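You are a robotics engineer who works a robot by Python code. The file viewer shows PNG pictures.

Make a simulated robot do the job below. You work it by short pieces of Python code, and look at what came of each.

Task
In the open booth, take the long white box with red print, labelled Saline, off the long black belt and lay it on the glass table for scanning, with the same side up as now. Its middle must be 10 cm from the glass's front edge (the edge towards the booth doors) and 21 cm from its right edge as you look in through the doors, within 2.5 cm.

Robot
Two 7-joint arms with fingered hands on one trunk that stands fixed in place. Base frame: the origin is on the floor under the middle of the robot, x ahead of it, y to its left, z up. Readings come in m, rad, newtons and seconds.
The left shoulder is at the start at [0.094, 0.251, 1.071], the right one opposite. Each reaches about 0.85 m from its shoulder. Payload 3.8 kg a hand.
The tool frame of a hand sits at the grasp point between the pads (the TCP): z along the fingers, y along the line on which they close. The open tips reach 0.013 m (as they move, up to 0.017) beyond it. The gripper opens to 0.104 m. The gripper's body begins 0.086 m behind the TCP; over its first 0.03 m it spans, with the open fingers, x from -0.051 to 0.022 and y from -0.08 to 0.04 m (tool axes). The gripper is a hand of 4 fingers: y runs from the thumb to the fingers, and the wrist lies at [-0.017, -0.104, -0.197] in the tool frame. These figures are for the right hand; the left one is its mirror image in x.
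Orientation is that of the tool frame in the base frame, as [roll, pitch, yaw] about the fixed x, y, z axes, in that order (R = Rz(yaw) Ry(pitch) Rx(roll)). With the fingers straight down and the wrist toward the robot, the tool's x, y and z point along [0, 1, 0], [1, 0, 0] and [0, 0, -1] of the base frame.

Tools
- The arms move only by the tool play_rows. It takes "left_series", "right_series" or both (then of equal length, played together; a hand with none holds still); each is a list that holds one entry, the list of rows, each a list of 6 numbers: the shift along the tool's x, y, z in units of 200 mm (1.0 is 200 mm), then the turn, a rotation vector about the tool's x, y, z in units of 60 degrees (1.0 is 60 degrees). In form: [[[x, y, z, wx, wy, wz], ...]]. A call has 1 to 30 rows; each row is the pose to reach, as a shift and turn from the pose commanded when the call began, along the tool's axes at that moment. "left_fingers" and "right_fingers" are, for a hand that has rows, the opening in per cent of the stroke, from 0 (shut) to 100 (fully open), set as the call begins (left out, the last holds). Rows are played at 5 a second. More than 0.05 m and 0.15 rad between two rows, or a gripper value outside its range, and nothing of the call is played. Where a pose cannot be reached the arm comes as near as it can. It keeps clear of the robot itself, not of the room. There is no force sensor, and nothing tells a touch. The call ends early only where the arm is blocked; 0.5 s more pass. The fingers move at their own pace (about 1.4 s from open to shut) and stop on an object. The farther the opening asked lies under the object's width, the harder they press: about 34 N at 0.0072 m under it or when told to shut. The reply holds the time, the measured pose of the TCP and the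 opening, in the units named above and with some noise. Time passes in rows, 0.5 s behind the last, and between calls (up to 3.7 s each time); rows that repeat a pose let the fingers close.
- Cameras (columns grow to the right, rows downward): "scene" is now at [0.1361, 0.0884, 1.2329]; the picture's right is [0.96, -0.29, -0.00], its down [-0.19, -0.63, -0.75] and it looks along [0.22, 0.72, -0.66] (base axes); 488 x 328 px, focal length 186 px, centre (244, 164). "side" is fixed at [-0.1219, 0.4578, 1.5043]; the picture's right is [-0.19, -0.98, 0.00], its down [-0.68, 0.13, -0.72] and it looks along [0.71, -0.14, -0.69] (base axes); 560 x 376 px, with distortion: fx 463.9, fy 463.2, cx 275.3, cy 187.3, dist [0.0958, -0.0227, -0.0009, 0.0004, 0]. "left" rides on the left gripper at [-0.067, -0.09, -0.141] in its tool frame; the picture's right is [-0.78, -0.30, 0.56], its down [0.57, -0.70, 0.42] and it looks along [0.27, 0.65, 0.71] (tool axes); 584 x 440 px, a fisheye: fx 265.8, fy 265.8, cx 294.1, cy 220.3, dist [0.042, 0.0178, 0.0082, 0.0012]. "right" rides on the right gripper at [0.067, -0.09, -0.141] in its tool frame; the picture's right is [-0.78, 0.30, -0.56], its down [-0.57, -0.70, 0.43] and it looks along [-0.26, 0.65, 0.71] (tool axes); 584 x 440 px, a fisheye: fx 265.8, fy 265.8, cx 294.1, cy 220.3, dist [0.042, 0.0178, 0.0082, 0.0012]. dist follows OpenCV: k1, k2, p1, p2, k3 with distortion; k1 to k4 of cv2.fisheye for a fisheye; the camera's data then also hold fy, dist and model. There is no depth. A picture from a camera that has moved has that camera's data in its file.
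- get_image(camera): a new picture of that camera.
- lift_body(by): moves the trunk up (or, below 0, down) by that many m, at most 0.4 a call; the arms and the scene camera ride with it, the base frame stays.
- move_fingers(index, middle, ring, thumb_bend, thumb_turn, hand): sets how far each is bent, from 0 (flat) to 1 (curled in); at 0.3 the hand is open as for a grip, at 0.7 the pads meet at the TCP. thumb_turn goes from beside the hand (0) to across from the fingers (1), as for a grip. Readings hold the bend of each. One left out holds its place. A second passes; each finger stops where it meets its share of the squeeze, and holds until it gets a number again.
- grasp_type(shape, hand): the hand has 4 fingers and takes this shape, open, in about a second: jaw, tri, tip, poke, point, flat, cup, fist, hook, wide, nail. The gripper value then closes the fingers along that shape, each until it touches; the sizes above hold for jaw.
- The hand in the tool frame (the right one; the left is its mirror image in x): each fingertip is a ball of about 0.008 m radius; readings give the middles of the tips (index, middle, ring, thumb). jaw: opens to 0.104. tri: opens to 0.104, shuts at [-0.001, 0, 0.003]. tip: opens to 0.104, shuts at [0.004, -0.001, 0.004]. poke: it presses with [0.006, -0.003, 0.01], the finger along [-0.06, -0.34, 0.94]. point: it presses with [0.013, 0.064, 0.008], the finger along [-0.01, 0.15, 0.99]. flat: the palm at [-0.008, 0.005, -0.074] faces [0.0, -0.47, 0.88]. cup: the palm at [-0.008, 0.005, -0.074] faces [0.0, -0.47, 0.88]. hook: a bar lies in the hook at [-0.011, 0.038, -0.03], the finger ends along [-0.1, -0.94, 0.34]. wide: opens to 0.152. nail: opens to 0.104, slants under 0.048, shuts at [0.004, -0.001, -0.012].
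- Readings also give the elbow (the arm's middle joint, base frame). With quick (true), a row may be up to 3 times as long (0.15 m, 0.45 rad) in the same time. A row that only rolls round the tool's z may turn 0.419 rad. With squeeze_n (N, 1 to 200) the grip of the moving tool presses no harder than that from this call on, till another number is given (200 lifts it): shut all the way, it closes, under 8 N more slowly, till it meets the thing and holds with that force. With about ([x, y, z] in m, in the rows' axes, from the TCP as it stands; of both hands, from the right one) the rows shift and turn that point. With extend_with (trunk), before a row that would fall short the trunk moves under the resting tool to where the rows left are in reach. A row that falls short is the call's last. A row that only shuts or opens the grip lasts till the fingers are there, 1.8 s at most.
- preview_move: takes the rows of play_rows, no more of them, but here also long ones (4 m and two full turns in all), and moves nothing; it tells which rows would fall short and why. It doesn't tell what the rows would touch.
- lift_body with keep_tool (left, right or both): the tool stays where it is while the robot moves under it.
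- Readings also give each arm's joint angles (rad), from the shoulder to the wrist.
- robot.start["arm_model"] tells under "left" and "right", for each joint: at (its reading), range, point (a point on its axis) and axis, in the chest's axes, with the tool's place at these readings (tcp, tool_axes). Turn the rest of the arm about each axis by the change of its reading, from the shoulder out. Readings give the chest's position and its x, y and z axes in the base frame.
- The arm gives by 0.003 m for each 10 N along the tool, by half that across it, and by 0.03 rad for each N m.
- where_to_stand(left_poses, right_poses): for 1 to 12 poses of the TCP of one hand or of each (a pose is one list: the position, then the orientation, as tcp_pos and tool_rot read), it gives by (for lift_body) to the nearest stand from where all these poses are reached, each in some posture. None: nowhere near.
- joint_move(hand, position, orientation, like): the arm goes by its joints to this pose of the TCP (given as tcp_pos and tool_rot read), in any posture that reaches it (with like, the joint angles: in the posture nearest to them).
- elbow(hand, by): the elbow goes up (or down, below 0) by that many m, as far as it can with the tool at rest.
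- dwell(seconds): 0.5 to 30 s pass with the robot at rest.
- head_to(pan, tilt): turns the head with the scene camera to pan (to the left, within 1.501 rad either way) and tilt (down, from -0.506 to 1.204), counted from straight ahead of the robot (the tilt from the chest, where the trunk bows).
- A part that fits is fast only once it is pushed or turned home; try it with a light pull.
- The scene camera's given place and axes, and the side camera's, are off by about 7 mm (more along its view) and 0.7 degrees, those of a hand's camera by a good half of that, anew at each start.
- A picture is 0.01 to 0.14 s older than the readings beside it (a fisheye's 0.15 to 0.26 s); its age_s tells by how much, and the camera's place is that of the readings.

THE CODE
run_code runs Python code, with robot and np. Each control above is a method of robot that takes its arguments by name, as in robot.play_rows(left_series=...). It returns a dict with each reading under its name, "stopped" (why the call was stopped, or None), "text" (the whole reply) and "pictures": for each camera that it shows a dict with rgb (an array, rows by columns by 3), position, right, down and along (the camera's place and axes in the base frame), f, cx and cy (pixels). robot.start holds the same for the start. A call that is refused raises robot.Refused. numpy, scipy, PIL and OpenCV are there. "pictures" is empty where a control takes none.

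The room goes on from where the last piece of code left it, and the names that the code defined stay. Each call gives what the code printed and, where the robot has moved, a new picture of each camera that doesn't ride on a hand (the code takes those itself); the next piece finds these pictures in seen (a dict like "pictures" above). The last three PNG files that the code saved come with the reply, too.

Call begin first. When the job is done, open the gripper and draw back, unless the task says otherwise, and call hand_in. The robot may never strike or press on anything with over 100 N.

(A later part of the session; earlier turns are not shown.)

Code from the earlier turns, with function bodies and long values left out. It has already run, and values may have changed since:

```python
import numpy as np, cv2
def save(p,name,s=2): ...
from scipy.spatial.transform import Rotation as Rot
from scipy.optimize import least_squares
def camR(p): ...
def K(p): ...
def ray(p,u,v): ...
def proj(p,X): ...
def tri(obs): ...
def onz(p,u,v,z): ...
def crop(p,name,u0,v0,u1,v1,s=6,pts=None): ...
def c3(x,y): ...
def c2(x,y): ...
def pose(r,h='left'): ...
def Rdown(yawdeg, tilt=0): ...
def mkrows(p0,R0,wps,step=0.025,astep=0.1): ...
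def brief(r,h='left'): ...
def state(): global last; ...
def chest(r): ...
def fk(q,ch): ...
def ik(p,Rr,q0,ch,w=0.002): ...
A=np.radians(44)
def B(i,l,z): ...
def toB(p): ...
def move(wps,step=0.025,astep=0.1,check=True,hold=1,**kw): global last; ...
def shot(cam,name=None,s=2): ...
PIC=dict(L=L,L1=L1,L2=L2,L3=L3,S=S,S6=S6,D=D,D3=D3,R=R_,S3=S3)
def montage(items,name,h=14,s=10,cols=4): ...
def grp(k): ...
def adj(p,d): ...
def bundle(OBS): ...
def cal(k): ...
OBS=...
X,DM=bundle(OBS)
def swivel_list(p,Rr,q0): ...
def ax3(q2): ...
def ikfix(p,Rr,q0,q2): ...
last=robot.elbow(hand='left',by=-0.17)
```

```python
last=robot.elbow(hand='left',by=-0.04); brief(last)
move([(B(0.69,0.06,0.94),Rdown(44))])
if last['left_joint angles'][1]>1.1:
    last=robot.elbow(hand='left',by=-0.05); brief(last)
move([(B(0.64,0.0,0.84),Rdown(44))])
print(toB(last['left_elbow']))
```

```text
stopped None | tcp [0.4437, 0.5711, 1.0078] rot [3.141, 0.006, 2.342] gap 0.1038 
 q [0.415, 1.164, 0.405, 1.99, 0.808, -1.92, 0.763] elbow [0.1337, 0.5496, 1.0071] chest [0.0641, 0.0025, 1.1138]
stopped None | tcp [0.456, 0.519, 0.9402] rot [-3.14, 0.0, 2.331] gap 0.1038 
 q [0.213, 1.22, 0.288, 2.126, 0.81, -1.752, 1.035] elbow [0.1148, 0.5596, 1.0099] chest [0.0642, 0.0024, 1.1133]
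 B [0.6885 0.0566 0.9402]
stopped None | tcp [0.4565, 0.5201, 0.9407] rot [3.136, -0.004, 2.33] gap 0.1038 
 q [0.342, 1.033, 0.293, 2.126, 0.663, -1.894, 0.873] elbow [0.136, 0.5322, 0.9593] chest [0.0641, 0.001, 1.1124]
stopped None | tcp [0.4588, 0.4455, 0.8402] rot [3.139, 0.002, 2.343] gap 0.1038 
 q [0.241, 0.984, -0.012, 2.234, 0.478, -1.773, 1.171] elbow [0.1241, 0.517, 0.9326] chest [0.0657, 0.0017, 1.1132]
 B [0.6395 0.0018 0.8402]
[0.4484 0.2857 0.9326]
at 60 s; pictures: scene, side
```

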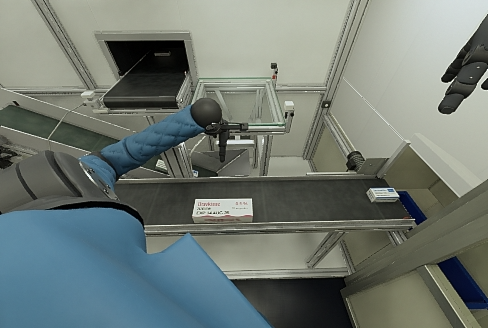

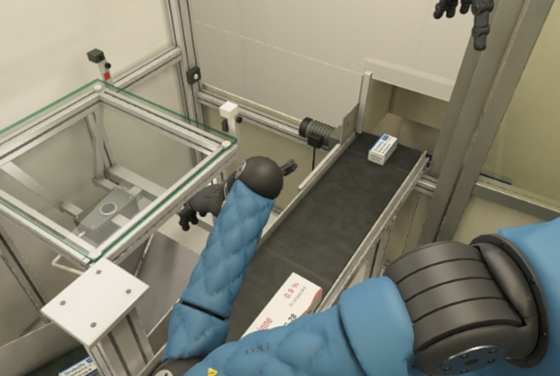

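```python
ok=move([(B(0.56,0.002,0.76),Rdown(44)),(B(0.5036,0.002,0.705),Rdown(44))],step=0.02)
if ok:
    move([(B(0.5036,0.002,0.68),Rdown(44))],step=0.01,hold=2)
L6=shot('left','l6.png'); PIC['L6']=L6
p0,R0=pose(last); tips=p0+R0.apply(last['left_fingertips']); print([toB(t) for t in tips])
print(proj(cal('L6'),[X['bFR'],X['bNR'],X['bNL']])*2)
```

```text
stopped None | tcp [0.3598, 0.3505, 0.706] rot [-3.133, 0.001, 2.342] gap 0.1038 
 q [-0.134, 0.815, -0.297, 2.389, -0.014, -1.655, 1.438] elbow [0.0415, 0.4794, 0.8805] chest [0.0649, 0.0016, 1.1133]
 B [0.5023 0.0022 0.706 ]
stopped None | tcp [0.3641, 0.3521, 0.679] rot [3.141, 0.001, 2.334] gap 0.1038 
 q [-0.147, 0.794, -0.328, 2.311, -0.065, -1.567, 1.445] elbow [0.0359, 0.4742, 0.8793] chest [0.0649, 0.0015, 1.1133]
 B [0.5065 0.0004 0.679 ]
[array([ 0.5652, -0.0124,  0.6761]), array([0.5667, 0.0118, 0.6748]), array([0.5672, 0.0354, 0.6793]), array([ 0.4462, -0.0004,  0.6785])]
[[799.2138 323.7485]
 [929.3783 470.077 ]
 [431.9688 756.4017]]
at 65 s; pictures: scene, side, l6.png
```

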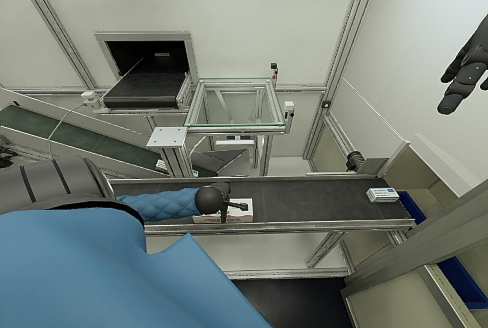

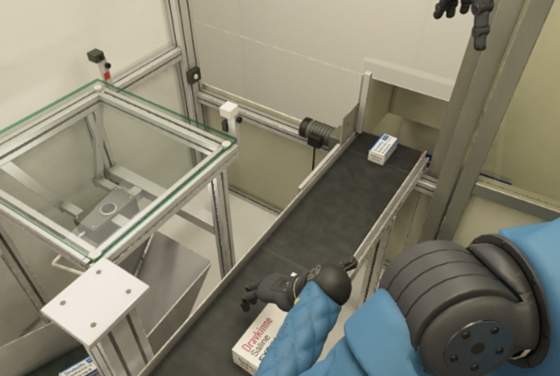

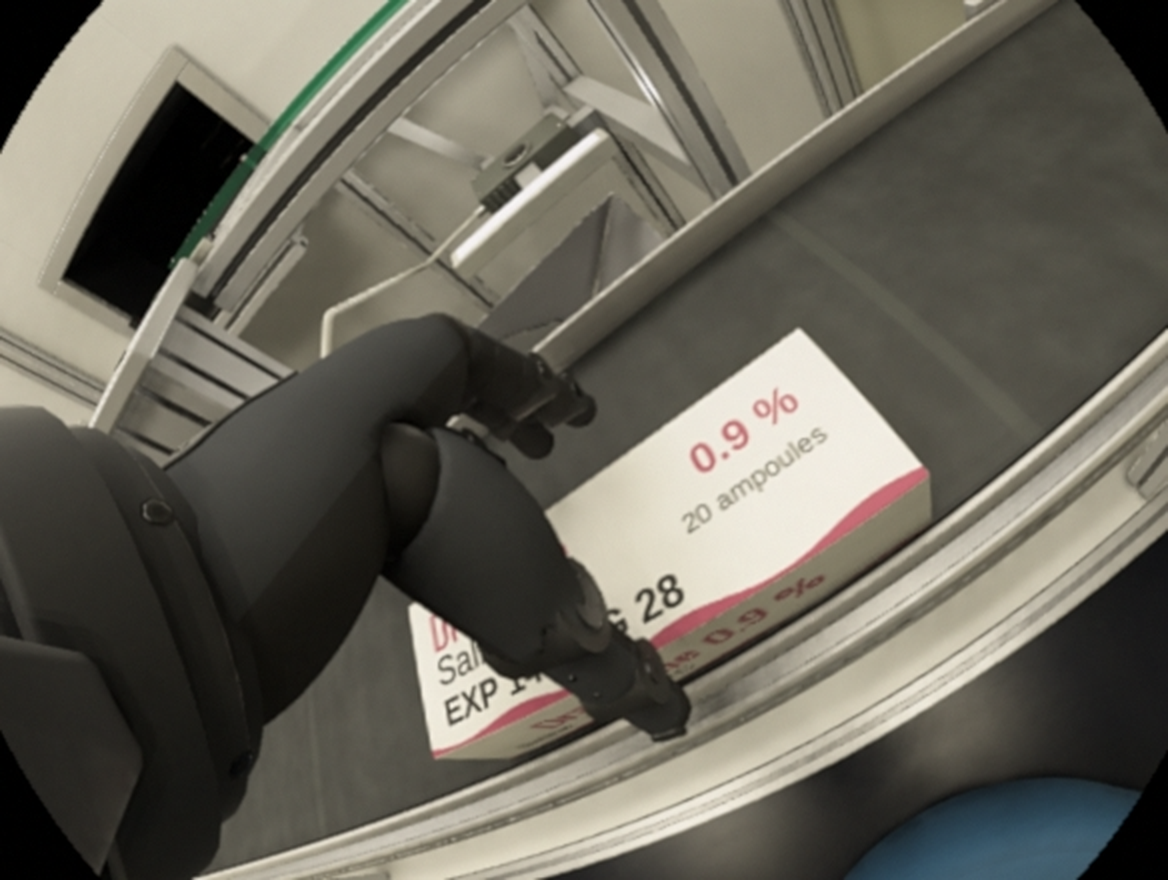

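```python
OBS+=[('bFR','L6',*c2(800,327)),('bNR','L6',*c2(930,472)),('bNL','L6',*c2(435,758)),('bFL','L6',*c2(408,606))]
X,DM=bundle(OBS)
for n in ['FR','FL','BR','BL','bFL','bFR','bNL','bNR']: print(n,X[n],toB(X[n]))
for z in [0.62,0.615,0.61,0.605]:
    print(z,[proj(cal(k),[*X[n][:2],z])[0].round(1) for n,k in [('bNR','L6'),('bNL','L6')]],c2(931,517),c2(512,758))
move([(B(0.5036,0.002,0.649),Rdown(44))],step=0.008,hold=2)
L7=shot('left','l7.png'); PIC['L7']=L7
```

```text
rms 0.23824317497148056 []
FR [0.7447 0.3773 0.8241] [ 0.7978 -0.2459  0.8241]
FL [0.4439 0.6783 0.8221] [0.7905 0.1796 0.8221]
BR [1.0841 0.7137 0.8228] [ 1.2756 -0.2397  0.8228]
BL [0.7833 1.0185 0.8209] [1.271  0.1885 0.8209]
bFL [0.31   0.4583 0.6614] [0.5414 0.1143 0.6614]
bFR [0.4599 0.3026 0.6611] [ 0.541  -0.1018  0.6611]
bNL [0.2565 0.4057 0.6611] [0.4663 0.1137 0.6611]
bNR [0.4061 0.251  0.6616] [ 0.4664 -0.1015  0.6616]
0.62 [array([465.6, 256.8]), array([249.6, 378.5])] (465.25, 258.25) (255.75, 378.75)
0.615 [array([465.6, 258.9]), array([253.1, 378.4])] (465.25, 258.25) (255.75, 378.75)
0.61 [array([465.7, 260.8]), array([256.5, 378.3])] (465.25, 258.25) (255.75, 378.75)
0.605 [array([465.7, 262.7]), array([259.8, 378.2])] (465.25, 258.25) (255.75, 378.75)
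stopped None | tcp [0.3595, 0.3509, 0.6493] rot [3.141, -0.004, 2.339] gap 0.1038 
 q [-0.157, 0.77, -0.379, 2.225, -0.124, -1.496, 1.482] elbow [0.0299, 0.4678, 0.8733] chest [0.0625, 0.0006, 1.1137]
 B [0.5024 0.0027 0.6493]
at 66 s; pictures: scene, side, l7.png
```

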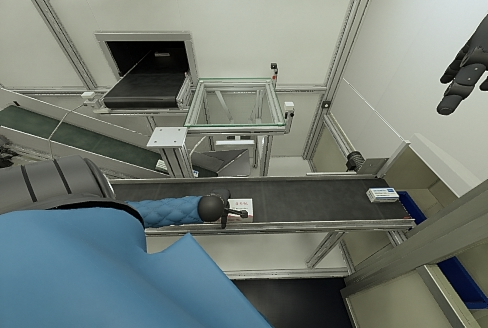

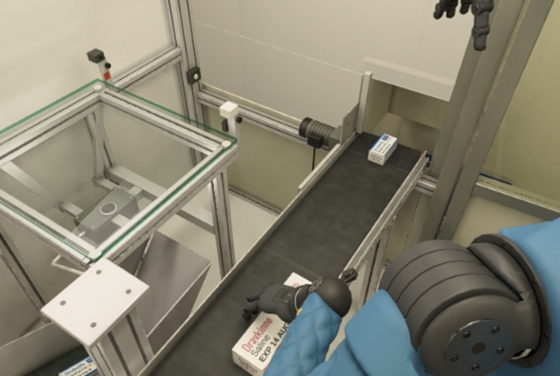

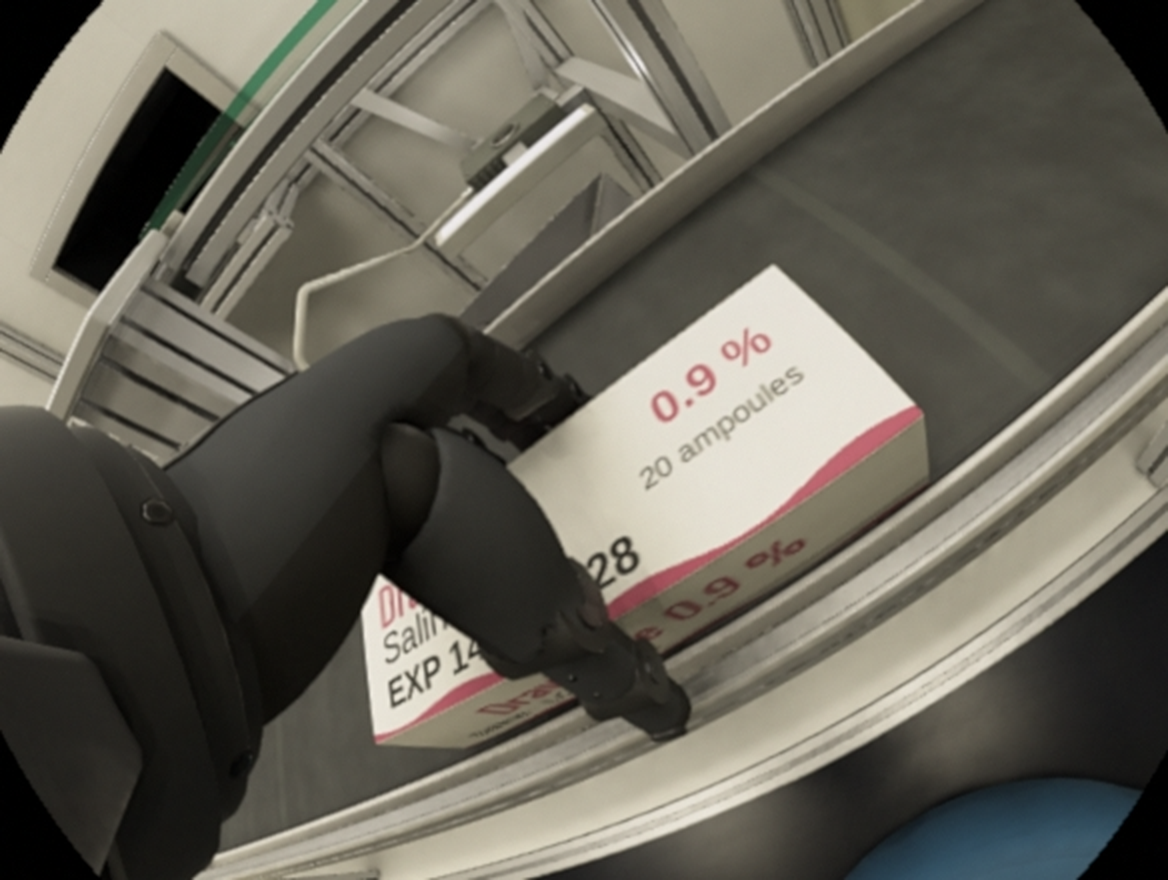

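```python
for k,u,v in [('L7',*c2(800,578)),('L7',*c2(935,484))]:
    o,d=ray(cal(k),u,v); print(k,[toB(o+d*(z-o[2])/d[2])[:2].round(4) for z in (0.64,0.635,0.63,0.625,0.62)])
last=robot.play_rows(left_series=[[[0,0,0,0,0,0]]*8],left_fingers=0,squeeze_n=18); brief(last); print(last['left_fingertips'],last['left_bend'])
state(); print(last['left_finger_gap'])
L8=shot('left','l8.png'); PIC['L8']=L8; st8=last
```

```text
L7 [array([ 0.455 , -0.0514]), array([ 0.4565, -0.051 ]), array([ 0.458 , -0.0505]), array([ 0.4596, -0.0501]), array([ 0.4611, -0.0496])]
L7 [array([ 0.4555, -0.0975]), array([ 0.457 , -0.0986]), array([ 0.4586, -0.0997]), array([ 0.4601, -0.1008]), array([ 0.4617, -0.1019])]
stopped None | tcp [0.3596, 0.3511, 0.6492] rot [3.138, -0.004, 2.337] gap 0.0694 
 q [-0.157, 0.77, -0.379, 2.225, -0.124, -1.494, 1.482] elbow [0.0299, 0.4678, 0.8733] chest [0.0626, 0.0007, 1.1137]
[[-0.011, 0.042, 0.0043], [0.011, 0.0434, 0.0039], [0.0325, 0.0431, 0.0001], [-0.0008, -0.0413, 0.0034]] [0.43, 0.43, 0.43, 0.44, 0.99]
0.0694
at 70 s; pictures: scene, side, l8.png
```

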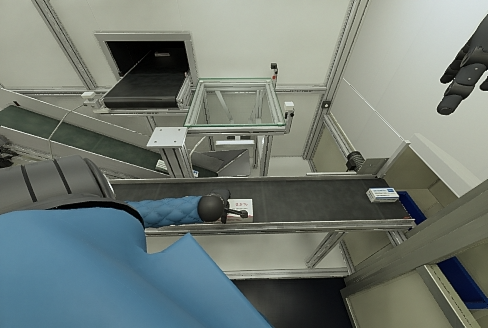

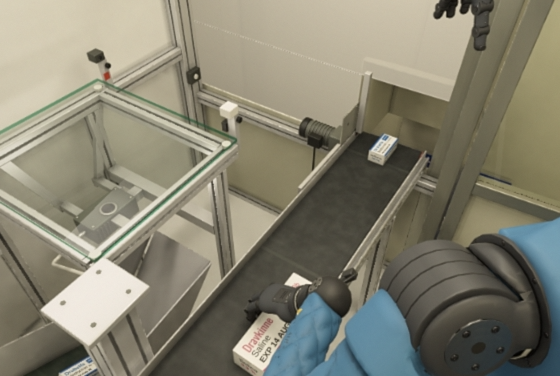

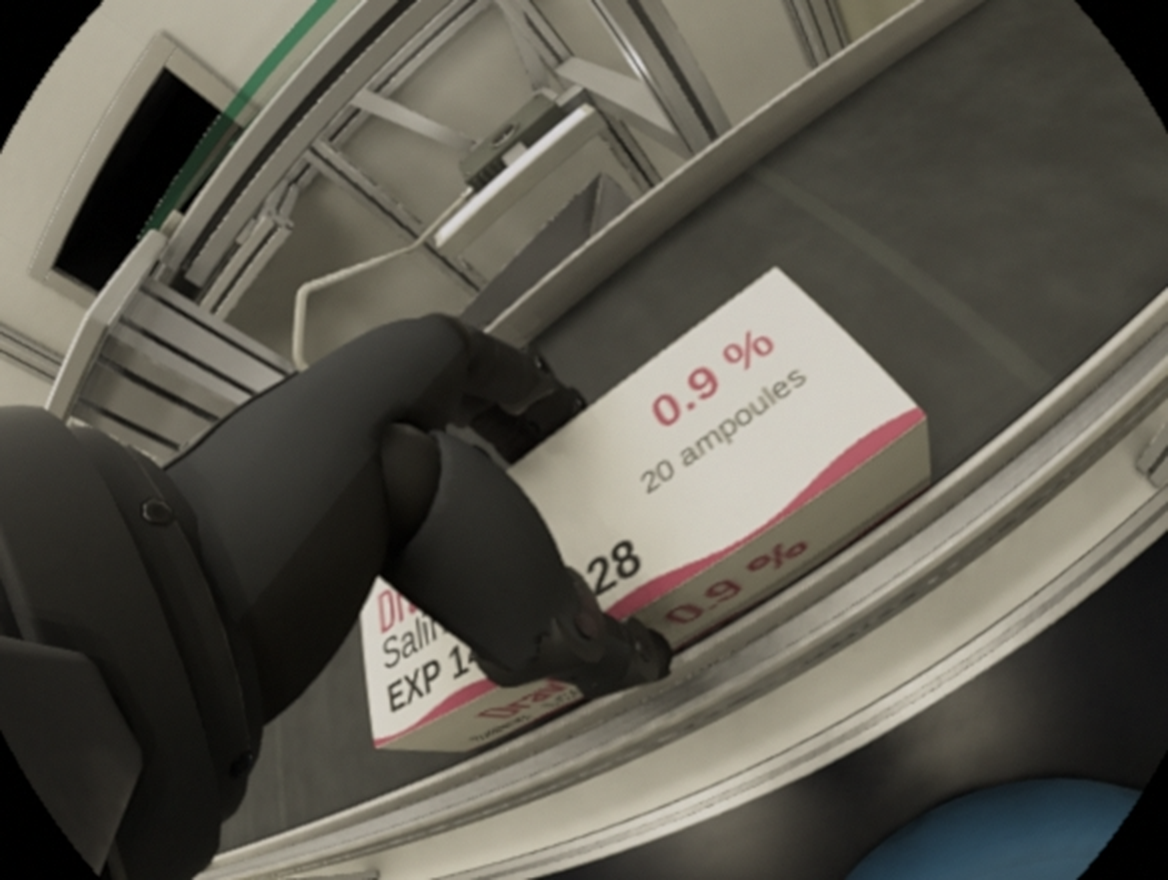

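```python
move([(B(0.507,0.002,0.69),Rdown(44))],step=0.006,hold=2)
state(); L9=shot('left','l9.png'); PIC['L9']=L9; st9=last; print(last['left_fingertips'])
```

```text
stopped None | tcp [0.3641, 0.3552, 0.6908] rot [3.141, -0.004, 2.338] gap 0.07 
 q [-0.141, 0.803, -0.314, 2.334, -0.047, -1.6, 1.438] elbow [0.0373, 0.4788, 0.8831] chest [0.0627, 0.0008, 1.1137]
 B [0.5087 0.0026 0.6908]
[[-0.011, 0.042, 0.0043], [0.011, 0.0434, 0.0039], [0.0325, 0.0431, 0.0001], [-0.0006, -0.0437, 0.0033]]
at 72 s; pictures: scene, side, l9.png
```

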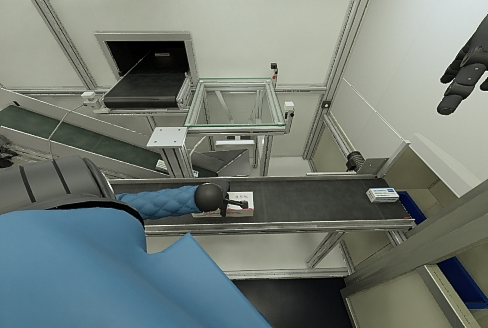

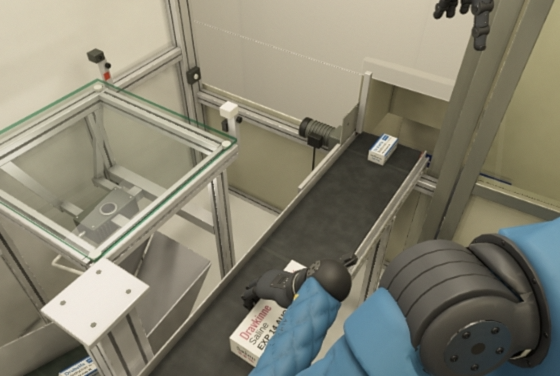

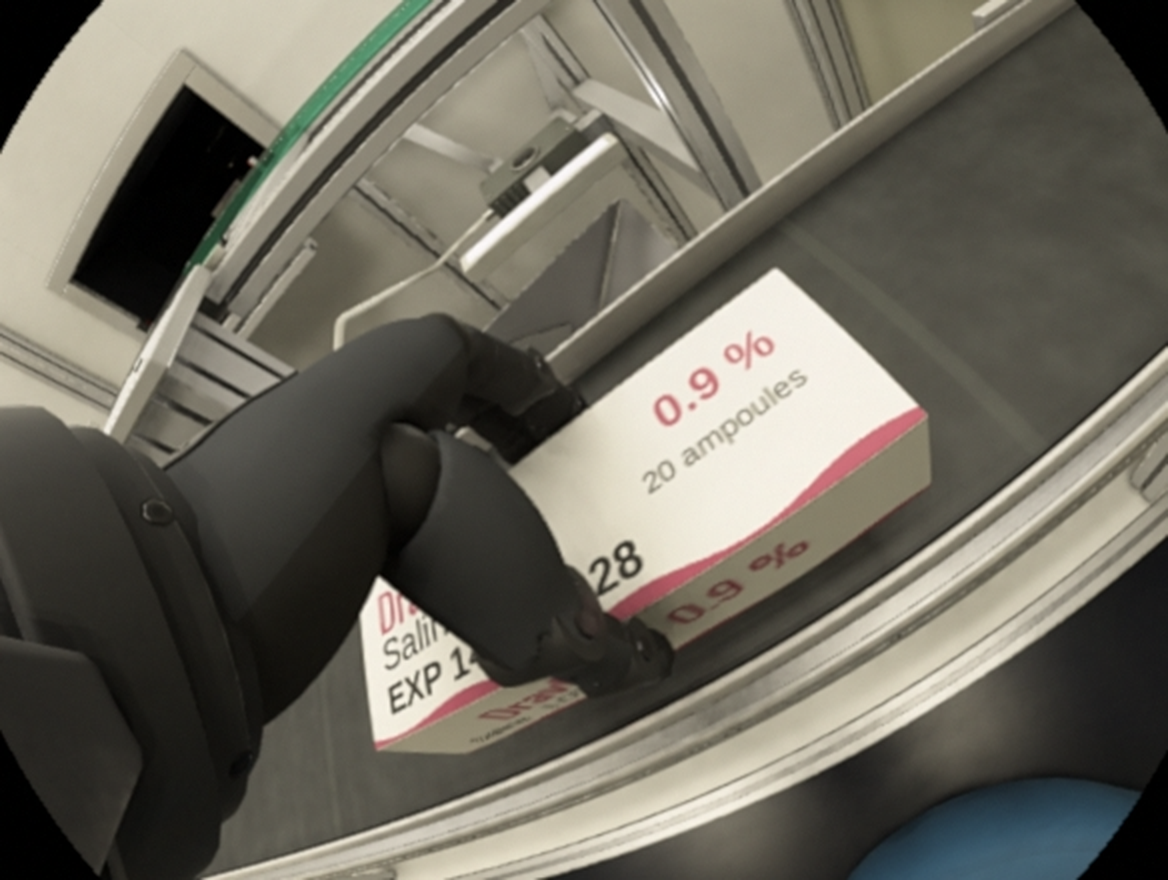

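```python
Lb,Wb=0.2157,0.0748
def boxpts(x,H):
    c=x[:3];Rr=Rot.from_rotvec(x[3:6])
    loc={'FL':[Wb/2,Lb/2,0],'FR':[Wb/2,-Lb/2,0],'NL':[-Wb/2,Lb/2,0],'NR':[-Wb/2,-Lb/2,0]}
    loc.update({k+'b':[v[0],v[1],-H] for k,v in list(loc.items())})
    return {k:c+Rr.apply(v) for k,v in loc.items()}
def fitbox(obs,c0,H=None):
    def f(x):
        P=boxpts(x,H or x[6]);return np.concatenate([proj(cal(k),P[n])[0]-[u,v] for n,k,u,v in obs])
    s=least_squares(f,np.r_[c0,0,0,A,0.05],x_scale=0.01);print('res',s.fun.round(1));return s.x
o9=[('FR','L9',*c2(777,268)),('NR','L9',*c2(927,414)),('NL','L9',*c2(376,750)),('NRb','L9',*c2(931,482)),('NLb','L9',*c2(470,754))]
montage([(n,k,u,v) for n,k,u,v in o9],'m1.png',cols=5)
p0,R0=pose(last);x=fitbox(o9,p0+[0,0,0.012]);print(toB(x[:3]),np.degrees(Rot.from_rotvec(x[3:6]).as_euler('xyz')),x[6],'in tool',R0.inv().apply(x[:3]-p0))
move([(B(0.56,0.0,0.76),Rdown(44)),(B(0.63,-0.01,0.83),Rdown(44)),(B(0.67,-0.02,0.92),Rdown(44))],step=0.015)
L10=shot('left','l10.png'); PIC['L10']=L10
```

```text
res [-0.4 -0.1  0.4 -0.5  0.6  0.  -0.2  0.7 -0.5 -0.2]
[0.5079 0.0058 0.7008] [ 1.0176 -0.1416 45.0421] 0.04986112328858237 in tool [ 0.0034 -0.0007 -0.01  ]
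stopped None | tcp [0.4961, 0.4512, 0.9189] rot [-3.14, 0.003, 2.34] gap 0.0002 
 q [0.641, 1.096, -0.215, 2.128, 0.675, -1.864, 1.18] elbow [0.1754, 0.5352, 0.9871] chest [0.0631, 0.0018, 1.1136]
 B [ 0.6703 -0.0201  0.9189]
at 77 s; pictures: scene, side, m1.png, l10.png
```

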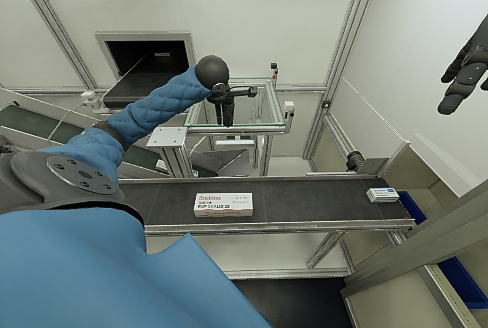

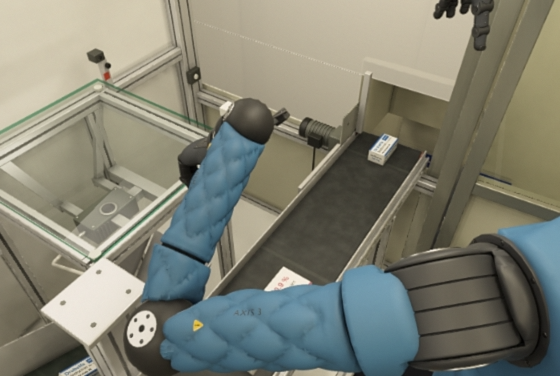

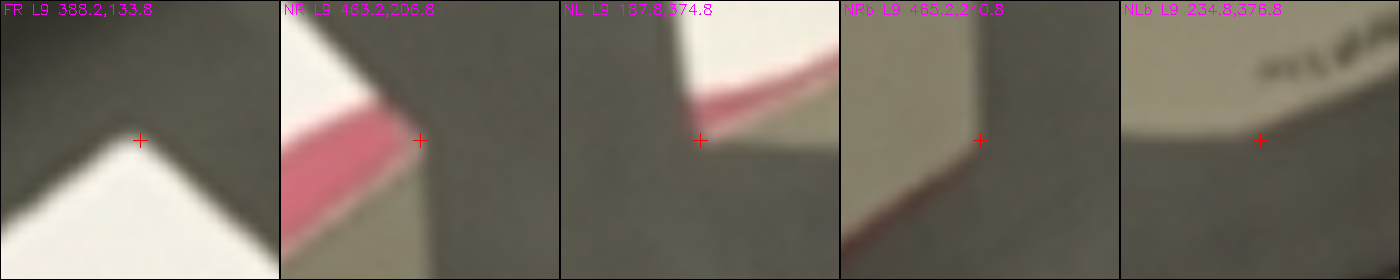

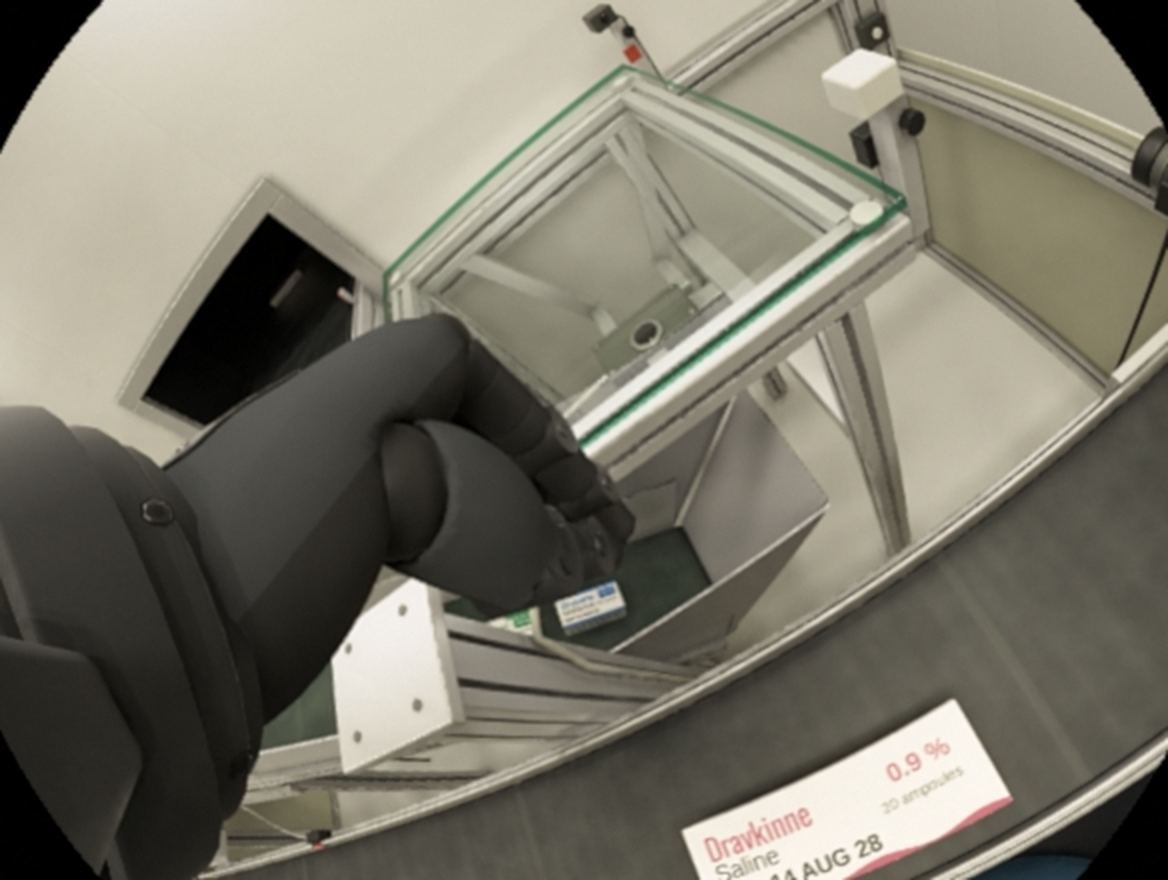

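```python
S8=shot('scene');PIC['S8']=S8;D8=shot('side');PIC['D8']=D8;R8=shot('right','r8.png');PIC['R8']=R8
crop(S8,'a.png',170,165,290,240,10)
o10=[('FL','L10',*c2(681,830)),('FR','L10',*c2(954,697)),('NR','L10',*c2(1014,800)),('FL','S8',197,193),('FR','S8',252,193),('NR','S8',253,209),('NL','S8',194,210),('FR','D8',282,266)]
montage(o10,'m1.png')
x=fitbox(o10,B(0.51,0,0.661),0.05);print(toB(x[:3]),np.degrees(Rot.from_rotvec(x[3:6]).as_euler('xyz')))
print(last['text'])
```

```text
res [ 0.5  0.   0.4  0.2 -0.1 -0.5 -0.5 -0.2 -0.5 -0.6 -0.6  0.1 -0.9 -0.3  0.4  0. ]
[0.5303 0.0062 0.6617] [ 0.3225  1.2531 44.3335]
clock: 76.8
left_tcp_pos: [0.4961, 0.4512, 0.9189]
left_tool_rot: [-3.14, 0.003, 2.34]
left_finger_gap: 0.0002
left_shape: jaw
left_bend: [0.7, 0.71, 0.71, 0.7, 1.0]
left_fingertips: [[-0.0069, 0.0051, 0.0034], [0.0106, 0.0046, 0.0034], [0.03, 0.0042, -0.0003], [0.0014, -0.0027, 0.002]]
left_joint angles: [0.641, 1.096, -0.215, 2.128, 0.675, -1.864, 1.18]
left_elbow: [0.1754, 0.5352, 0.9871]
right_tcp_pos: [0.5409, 0.0176, 1.1554]
right_tool_rot: [-3.139, 0.002, 1.57]
right_finger_gap: 0.1036
right_shape: jaw
right_bend: [0.3, 0.3, 0.3, 0.3, 0.98]
right_fingertips: [[0.0117, 0.0589, 0.0029], [-0.0112, 0.0598, 0.0035], [-0.0349, 0.0603, -0.0004], [0.0004, -0.0597, 0.001]]
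right_joint angles: [2.248, 0.178, -1.45, 1.492, -1.707, 1.656, -1.843]
right_elbow: [0.359, -0.2793, 1.2752]
left joints allow a turn about the tool's z of: [4.014, -0.349]
trunk travel left (down, up): [-0.264, 0.492]
chest position: [0.0631, 0.0018, 1.1136]
chest axes: [[0.9865, -0.0002, -0.1637], [0.0, 1.0, -0.0013], [0.1637, 0.0013, 0.9865]]
head pan, tilt: [0.749, 0.799]
at 77 s; pictures: r8.png, a.png, m1.png
```

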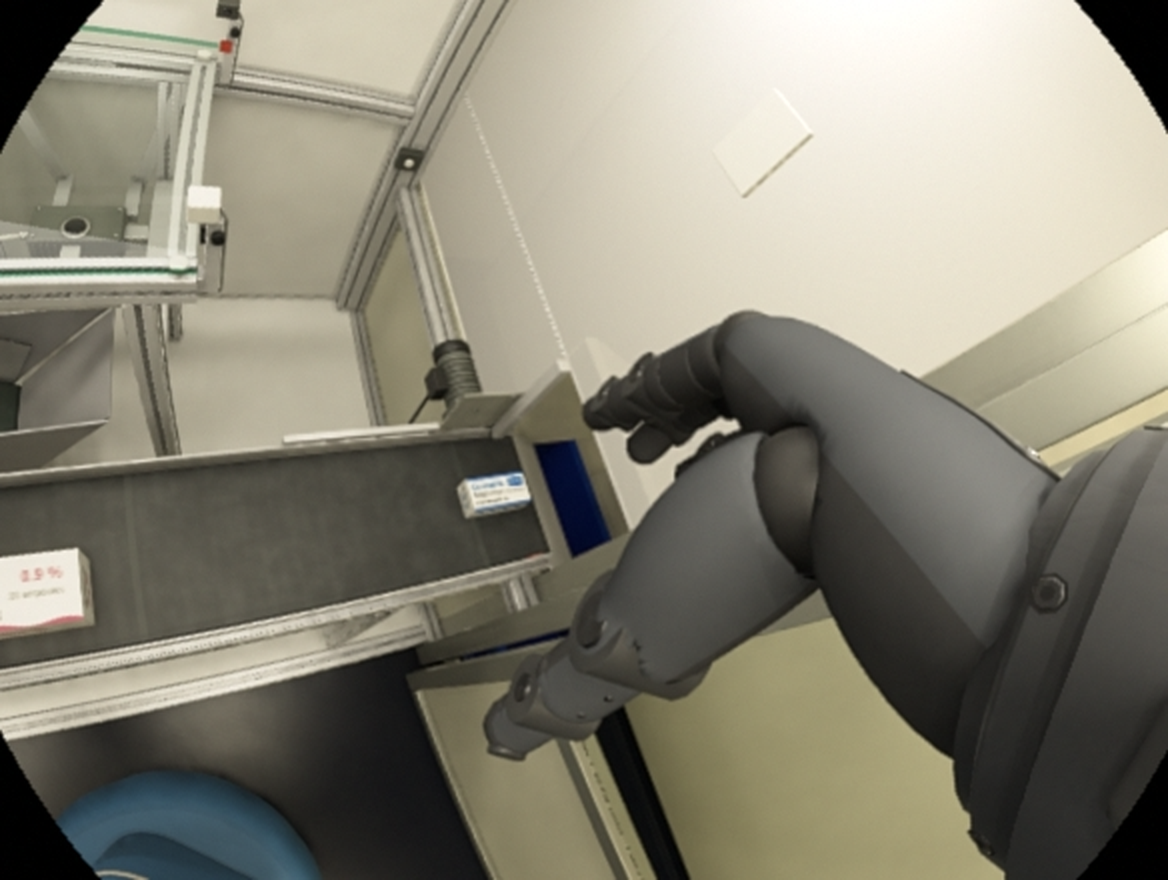

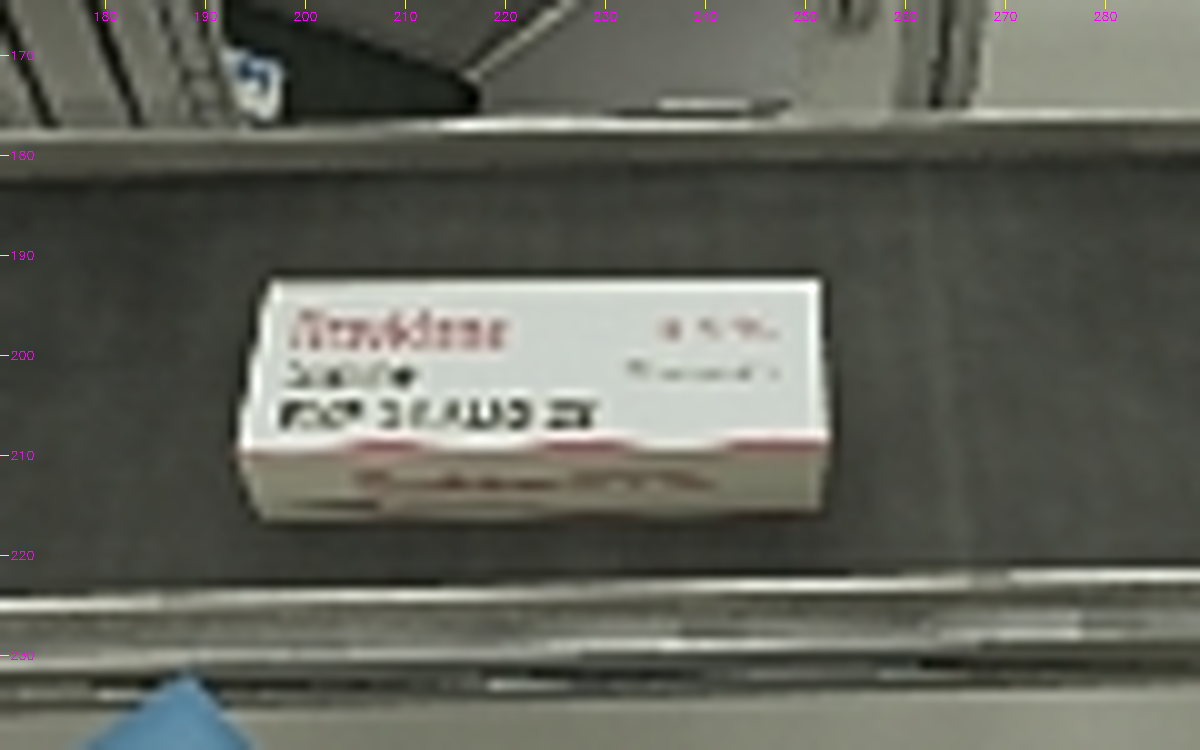

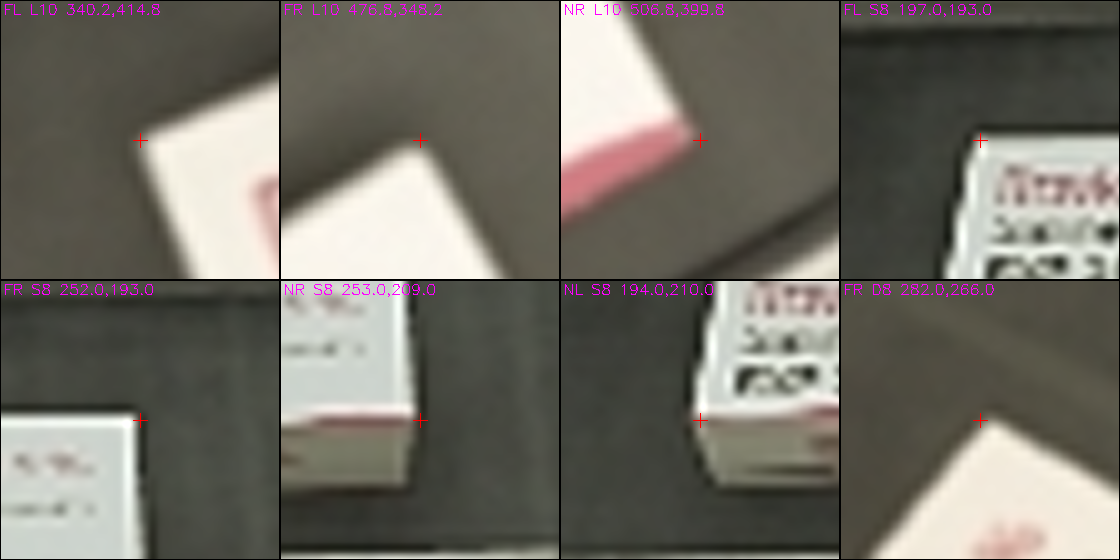

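```python
last=robot.play_rows(left_series=[[[0,0,0,0,0,0]]*8],left_fingers=92,squeeze_n=200); brief(last)
move([(B(0.64,0.0,0.84),Rdown(44)),(B(0.57,0.002,0.76),Rdown(44)),(B(0.530,0.002,0.70),Rdown(44))],step=0.02)
state(); L11=shot('left','l11.png'); PIC['L11']=L11; print(last['left_fingertips'])
```

```text
stopped None | tcp [0.4959, 0.4507, 0.9191] rot [-3.14, 0.003, 2.34] gap 0.0936 
 q [0.642, 1.096, -0.215, 2.129, 0.675, -1.866, 1.182] elbow [0.1754, 0.5352, 0.9871] chest [0.0631, 0.0018, 1.1136]
stopped None | tcp [0.3778, 0.3696, 0.6998] rot [-3.14, 0.003, 2.34] gap 0.0936 
 q [-0.037, 0.969, -0.407, 2.32, 0.08, -1.581, 1.574] elbow [0.071, 0.5101, 0.918] chest [0.0641, 0.001, 1.1138]
 B [0.5285 0.0034 0.6998]
[[-0.0122, 0.0567, 0.0044], [0.0113, 0.0563, 0.0038], [0.0345, 0.0549, 0.0015], [0.0005, -0.0568, 0.0019]]
at 83 s; pictures: scene, side, l11.png
```

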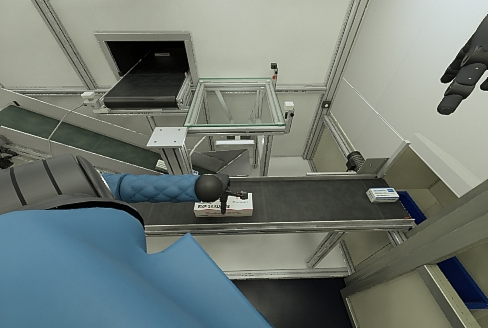

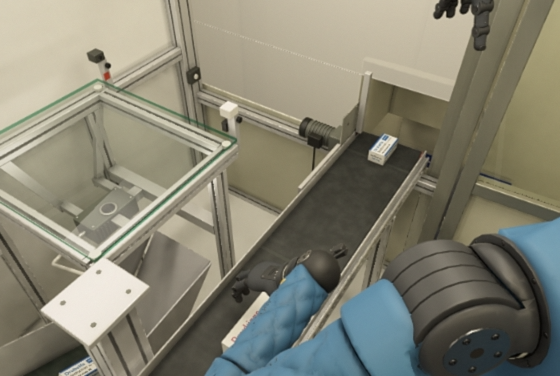

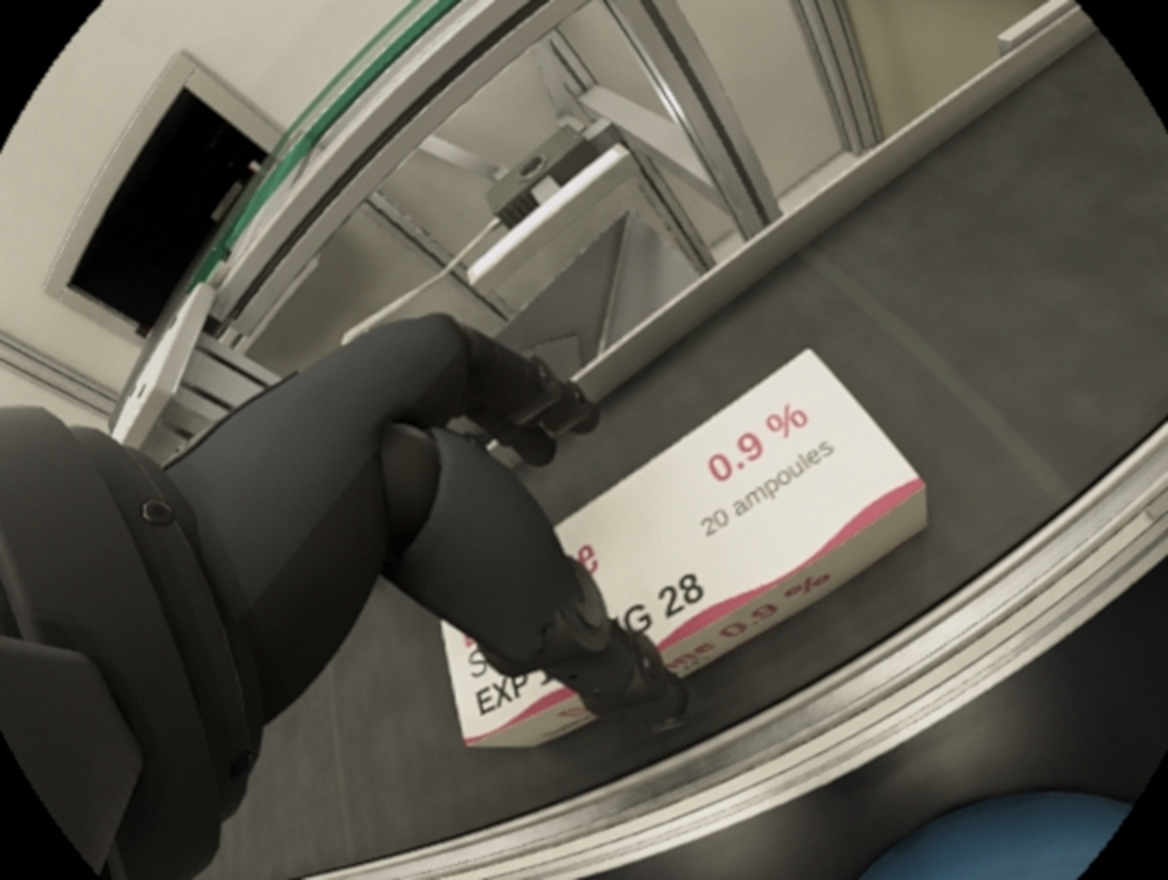

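```python
o11=[('FR','L11',*c2(809,347)),('NR','L11',*c2(925,483)),('NL','L11',*c2(465,746)),('NRb','L11',*c2(927,523)),('NLb','L11',*c2(528,747))]
x=fitbox(o11+o10,B(0.53,0,0.661),0.05);cb=toB(x[:3]);yb=np.degrees(Rot.from_rotvec(x[3:6]).as_euler('xyz'));print(cb,yb)
move([(B(cb[0]+0.0005,cb[1]-0.004,0.665),Rdown(44.3))],step=0.01,hold=2)
move([(B(cb[0]+0.0005,cb[1]-0.004,0.633),Rdown(44.3))],step=0.006,hold=2)
L12=shot('left','l12.png'); PIC['L12']=L12
```

```text
res [-0.4 -0.1  0.  -0.6 -1.2 -0.2 -1.   1.3  1.8 -0.4  0.5  0.8  1.   0.2  0.4 -0.8 -0.5 -0.3 -0.4 -0.5 -0.4  0.5 -0.7 -0.1  0.8 -0. ]
[0.5296 0.0054 0.6618] [ 1.0163 -0.2939 44.4643]
stopped None | tcp [0.3824, 0.3694, 0.6652] rot [-3.14, 0.003, 2.34] gap 0.0936 
 q [-0.038, 0.916, -0.449, 2.217, 0.014, -1.499, 1.574] elbow [0.0646, 0.5003, 0.9025] chest [0.0641, 0.001, 1.1138]
 B [0.5317 0.0001 0.6652]
stopped None | tcp [0.3785, 0.3709, 0.632] rot [3.137, -0.004, 2.348] gap 0.0926 
 q [-0.042, 0.88, -0.499, 2.124, -0.052, -1.435, 1.602] elbow [0.0627, 0.4906, 0.8948] chest [0.0638, 0.0009, 1.1143]
 B [0.5299 0.0039 0.632 ]
at 86 s; pictures: scene, side, l12.png
```

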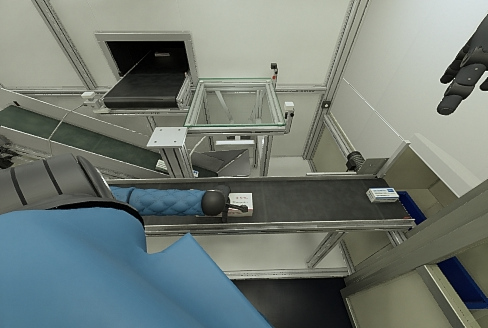

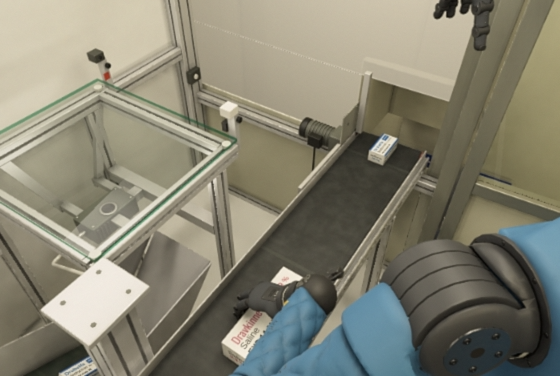

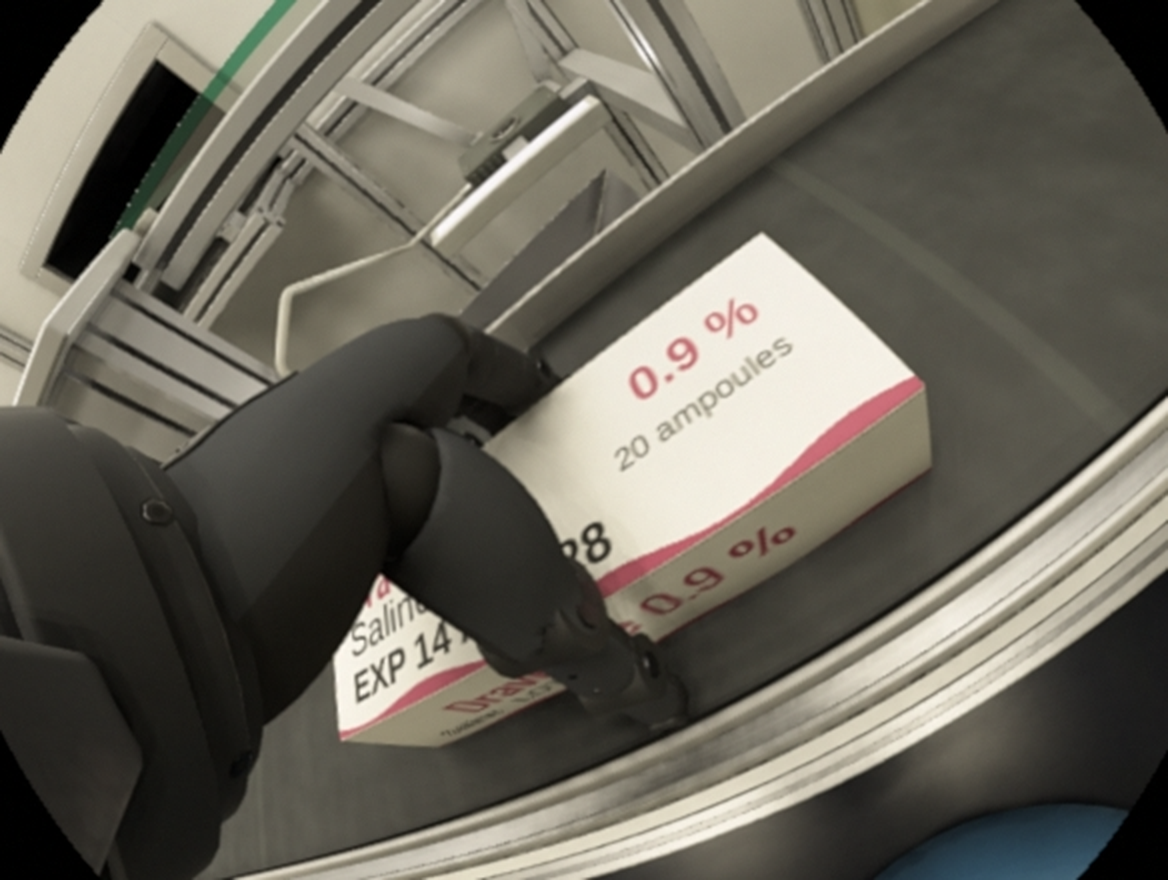

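```python
last=robot.play_rows(left_series=[[[0,0,0,0,0,0]]*8],left_fingers=0,squeeze_n=30); brief(last); print(last['left_fingertips'],last['left_bend'])
state(); La=shot('left'); PIC['La']=La; stg=last
p0,R0=pose(last)
move([(p0+[0,0,0.015],R0)],step=0.003,hold=2); print(last['left_fingertips'])
Lb_=shot('left'); 
last=robot.dwell(seconds=4); print(last['left_finger_gap'],last['left_fingertips'])
Lc=shot('left','lc.png'); PIC['Lc']=Lc
def gray(p): return cv2.cvtColor(np.asarray(p['rgb']).astype(np.uint8),cv2.COLOR_RGB2GRAY)
def slip(a,b,pts=((345,172),(365,156),(370,272),(200,335),(240,349),(335,300))):
    P=np.array(pts,np.float32).reshape(-1,1,2)
    Q,st,er=cv2.calcOpticalFlowPyrLK(gray(a),gray(b),P,None,winSize=(21,21),maxLevel=2)
    return (Q-P).reshape(-1,2).round(1).tolist()
print(slip(La,Lb_));print(slip(La,Lc))
save(La,'la.png')
```

```text
stopped None | tcp [0.3789, 0.3712, 0.6342] rot [3.136, -0.001, 2.353] gap 0.0732 
 q [-0.042, 0.88, -0.497, 2.126, -0.051, -1.435, 1.606] elbow [0.0627, 0.4906, 0.8948] chest [0.0639, 0.0009, 1.1143]
[[-0.0109, 0.0499, 0.0052], [0.011, 0.0413, 0.0039], [0.0332, 0.0416, 0.0005], [0.0011, -0.0436, 0.003]] [0.35, 0.45, 0.44, 0.46, 1.0]
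stopped None | tcp [0.3788, 0.3698, 0.6474] rot [3.139, -0.006, 2.35] gap 0.0732 
 q [-0.044, 0.895, -0.48, 2.171, -0.028, -1.473, 1.592] elbow [0.062, 0.4934, 0.9015] chest [0.064, 0.0011, 1.1143]
 B [0.5294 0.0029 0.6474]
[[-0.0108, 0.0504, 0.0047], [0.011, 0.0413, 0.0039], [0.0333, 0.0423, 0.0003], [0.0, -0.0448, 0.0035]]
0.0719 [[-0.0119, 0.0507, 0.0051], [0.011, 0.0413, 0.0039], [0.0329, 0.0429, 0.0001], [0.0003, -0.0435, 0.0032]]
[[0.5, 0.699999988079071], [0.6000000238418579, 0.8999999761581421], [1.0, 0.6000000238418579], [0.5, 0.20000000298023224], [1.2000000476837158, -0.0], [0.699999988079071, 0.699999988079071]]
[[-0.10000000149011612, -0.699999988079071], [-0.30000001192092896, -0.699999988079071], [0.800000011920929, -1.600000023841858], [1.2000000476837158, -0.10000000149011612], [0.8999999761581421, -0.30000001192092896], [0.800000011920929, -1.2000000476837158]]
at 95 s; pictures: scene, side, lc.png, la.png
```

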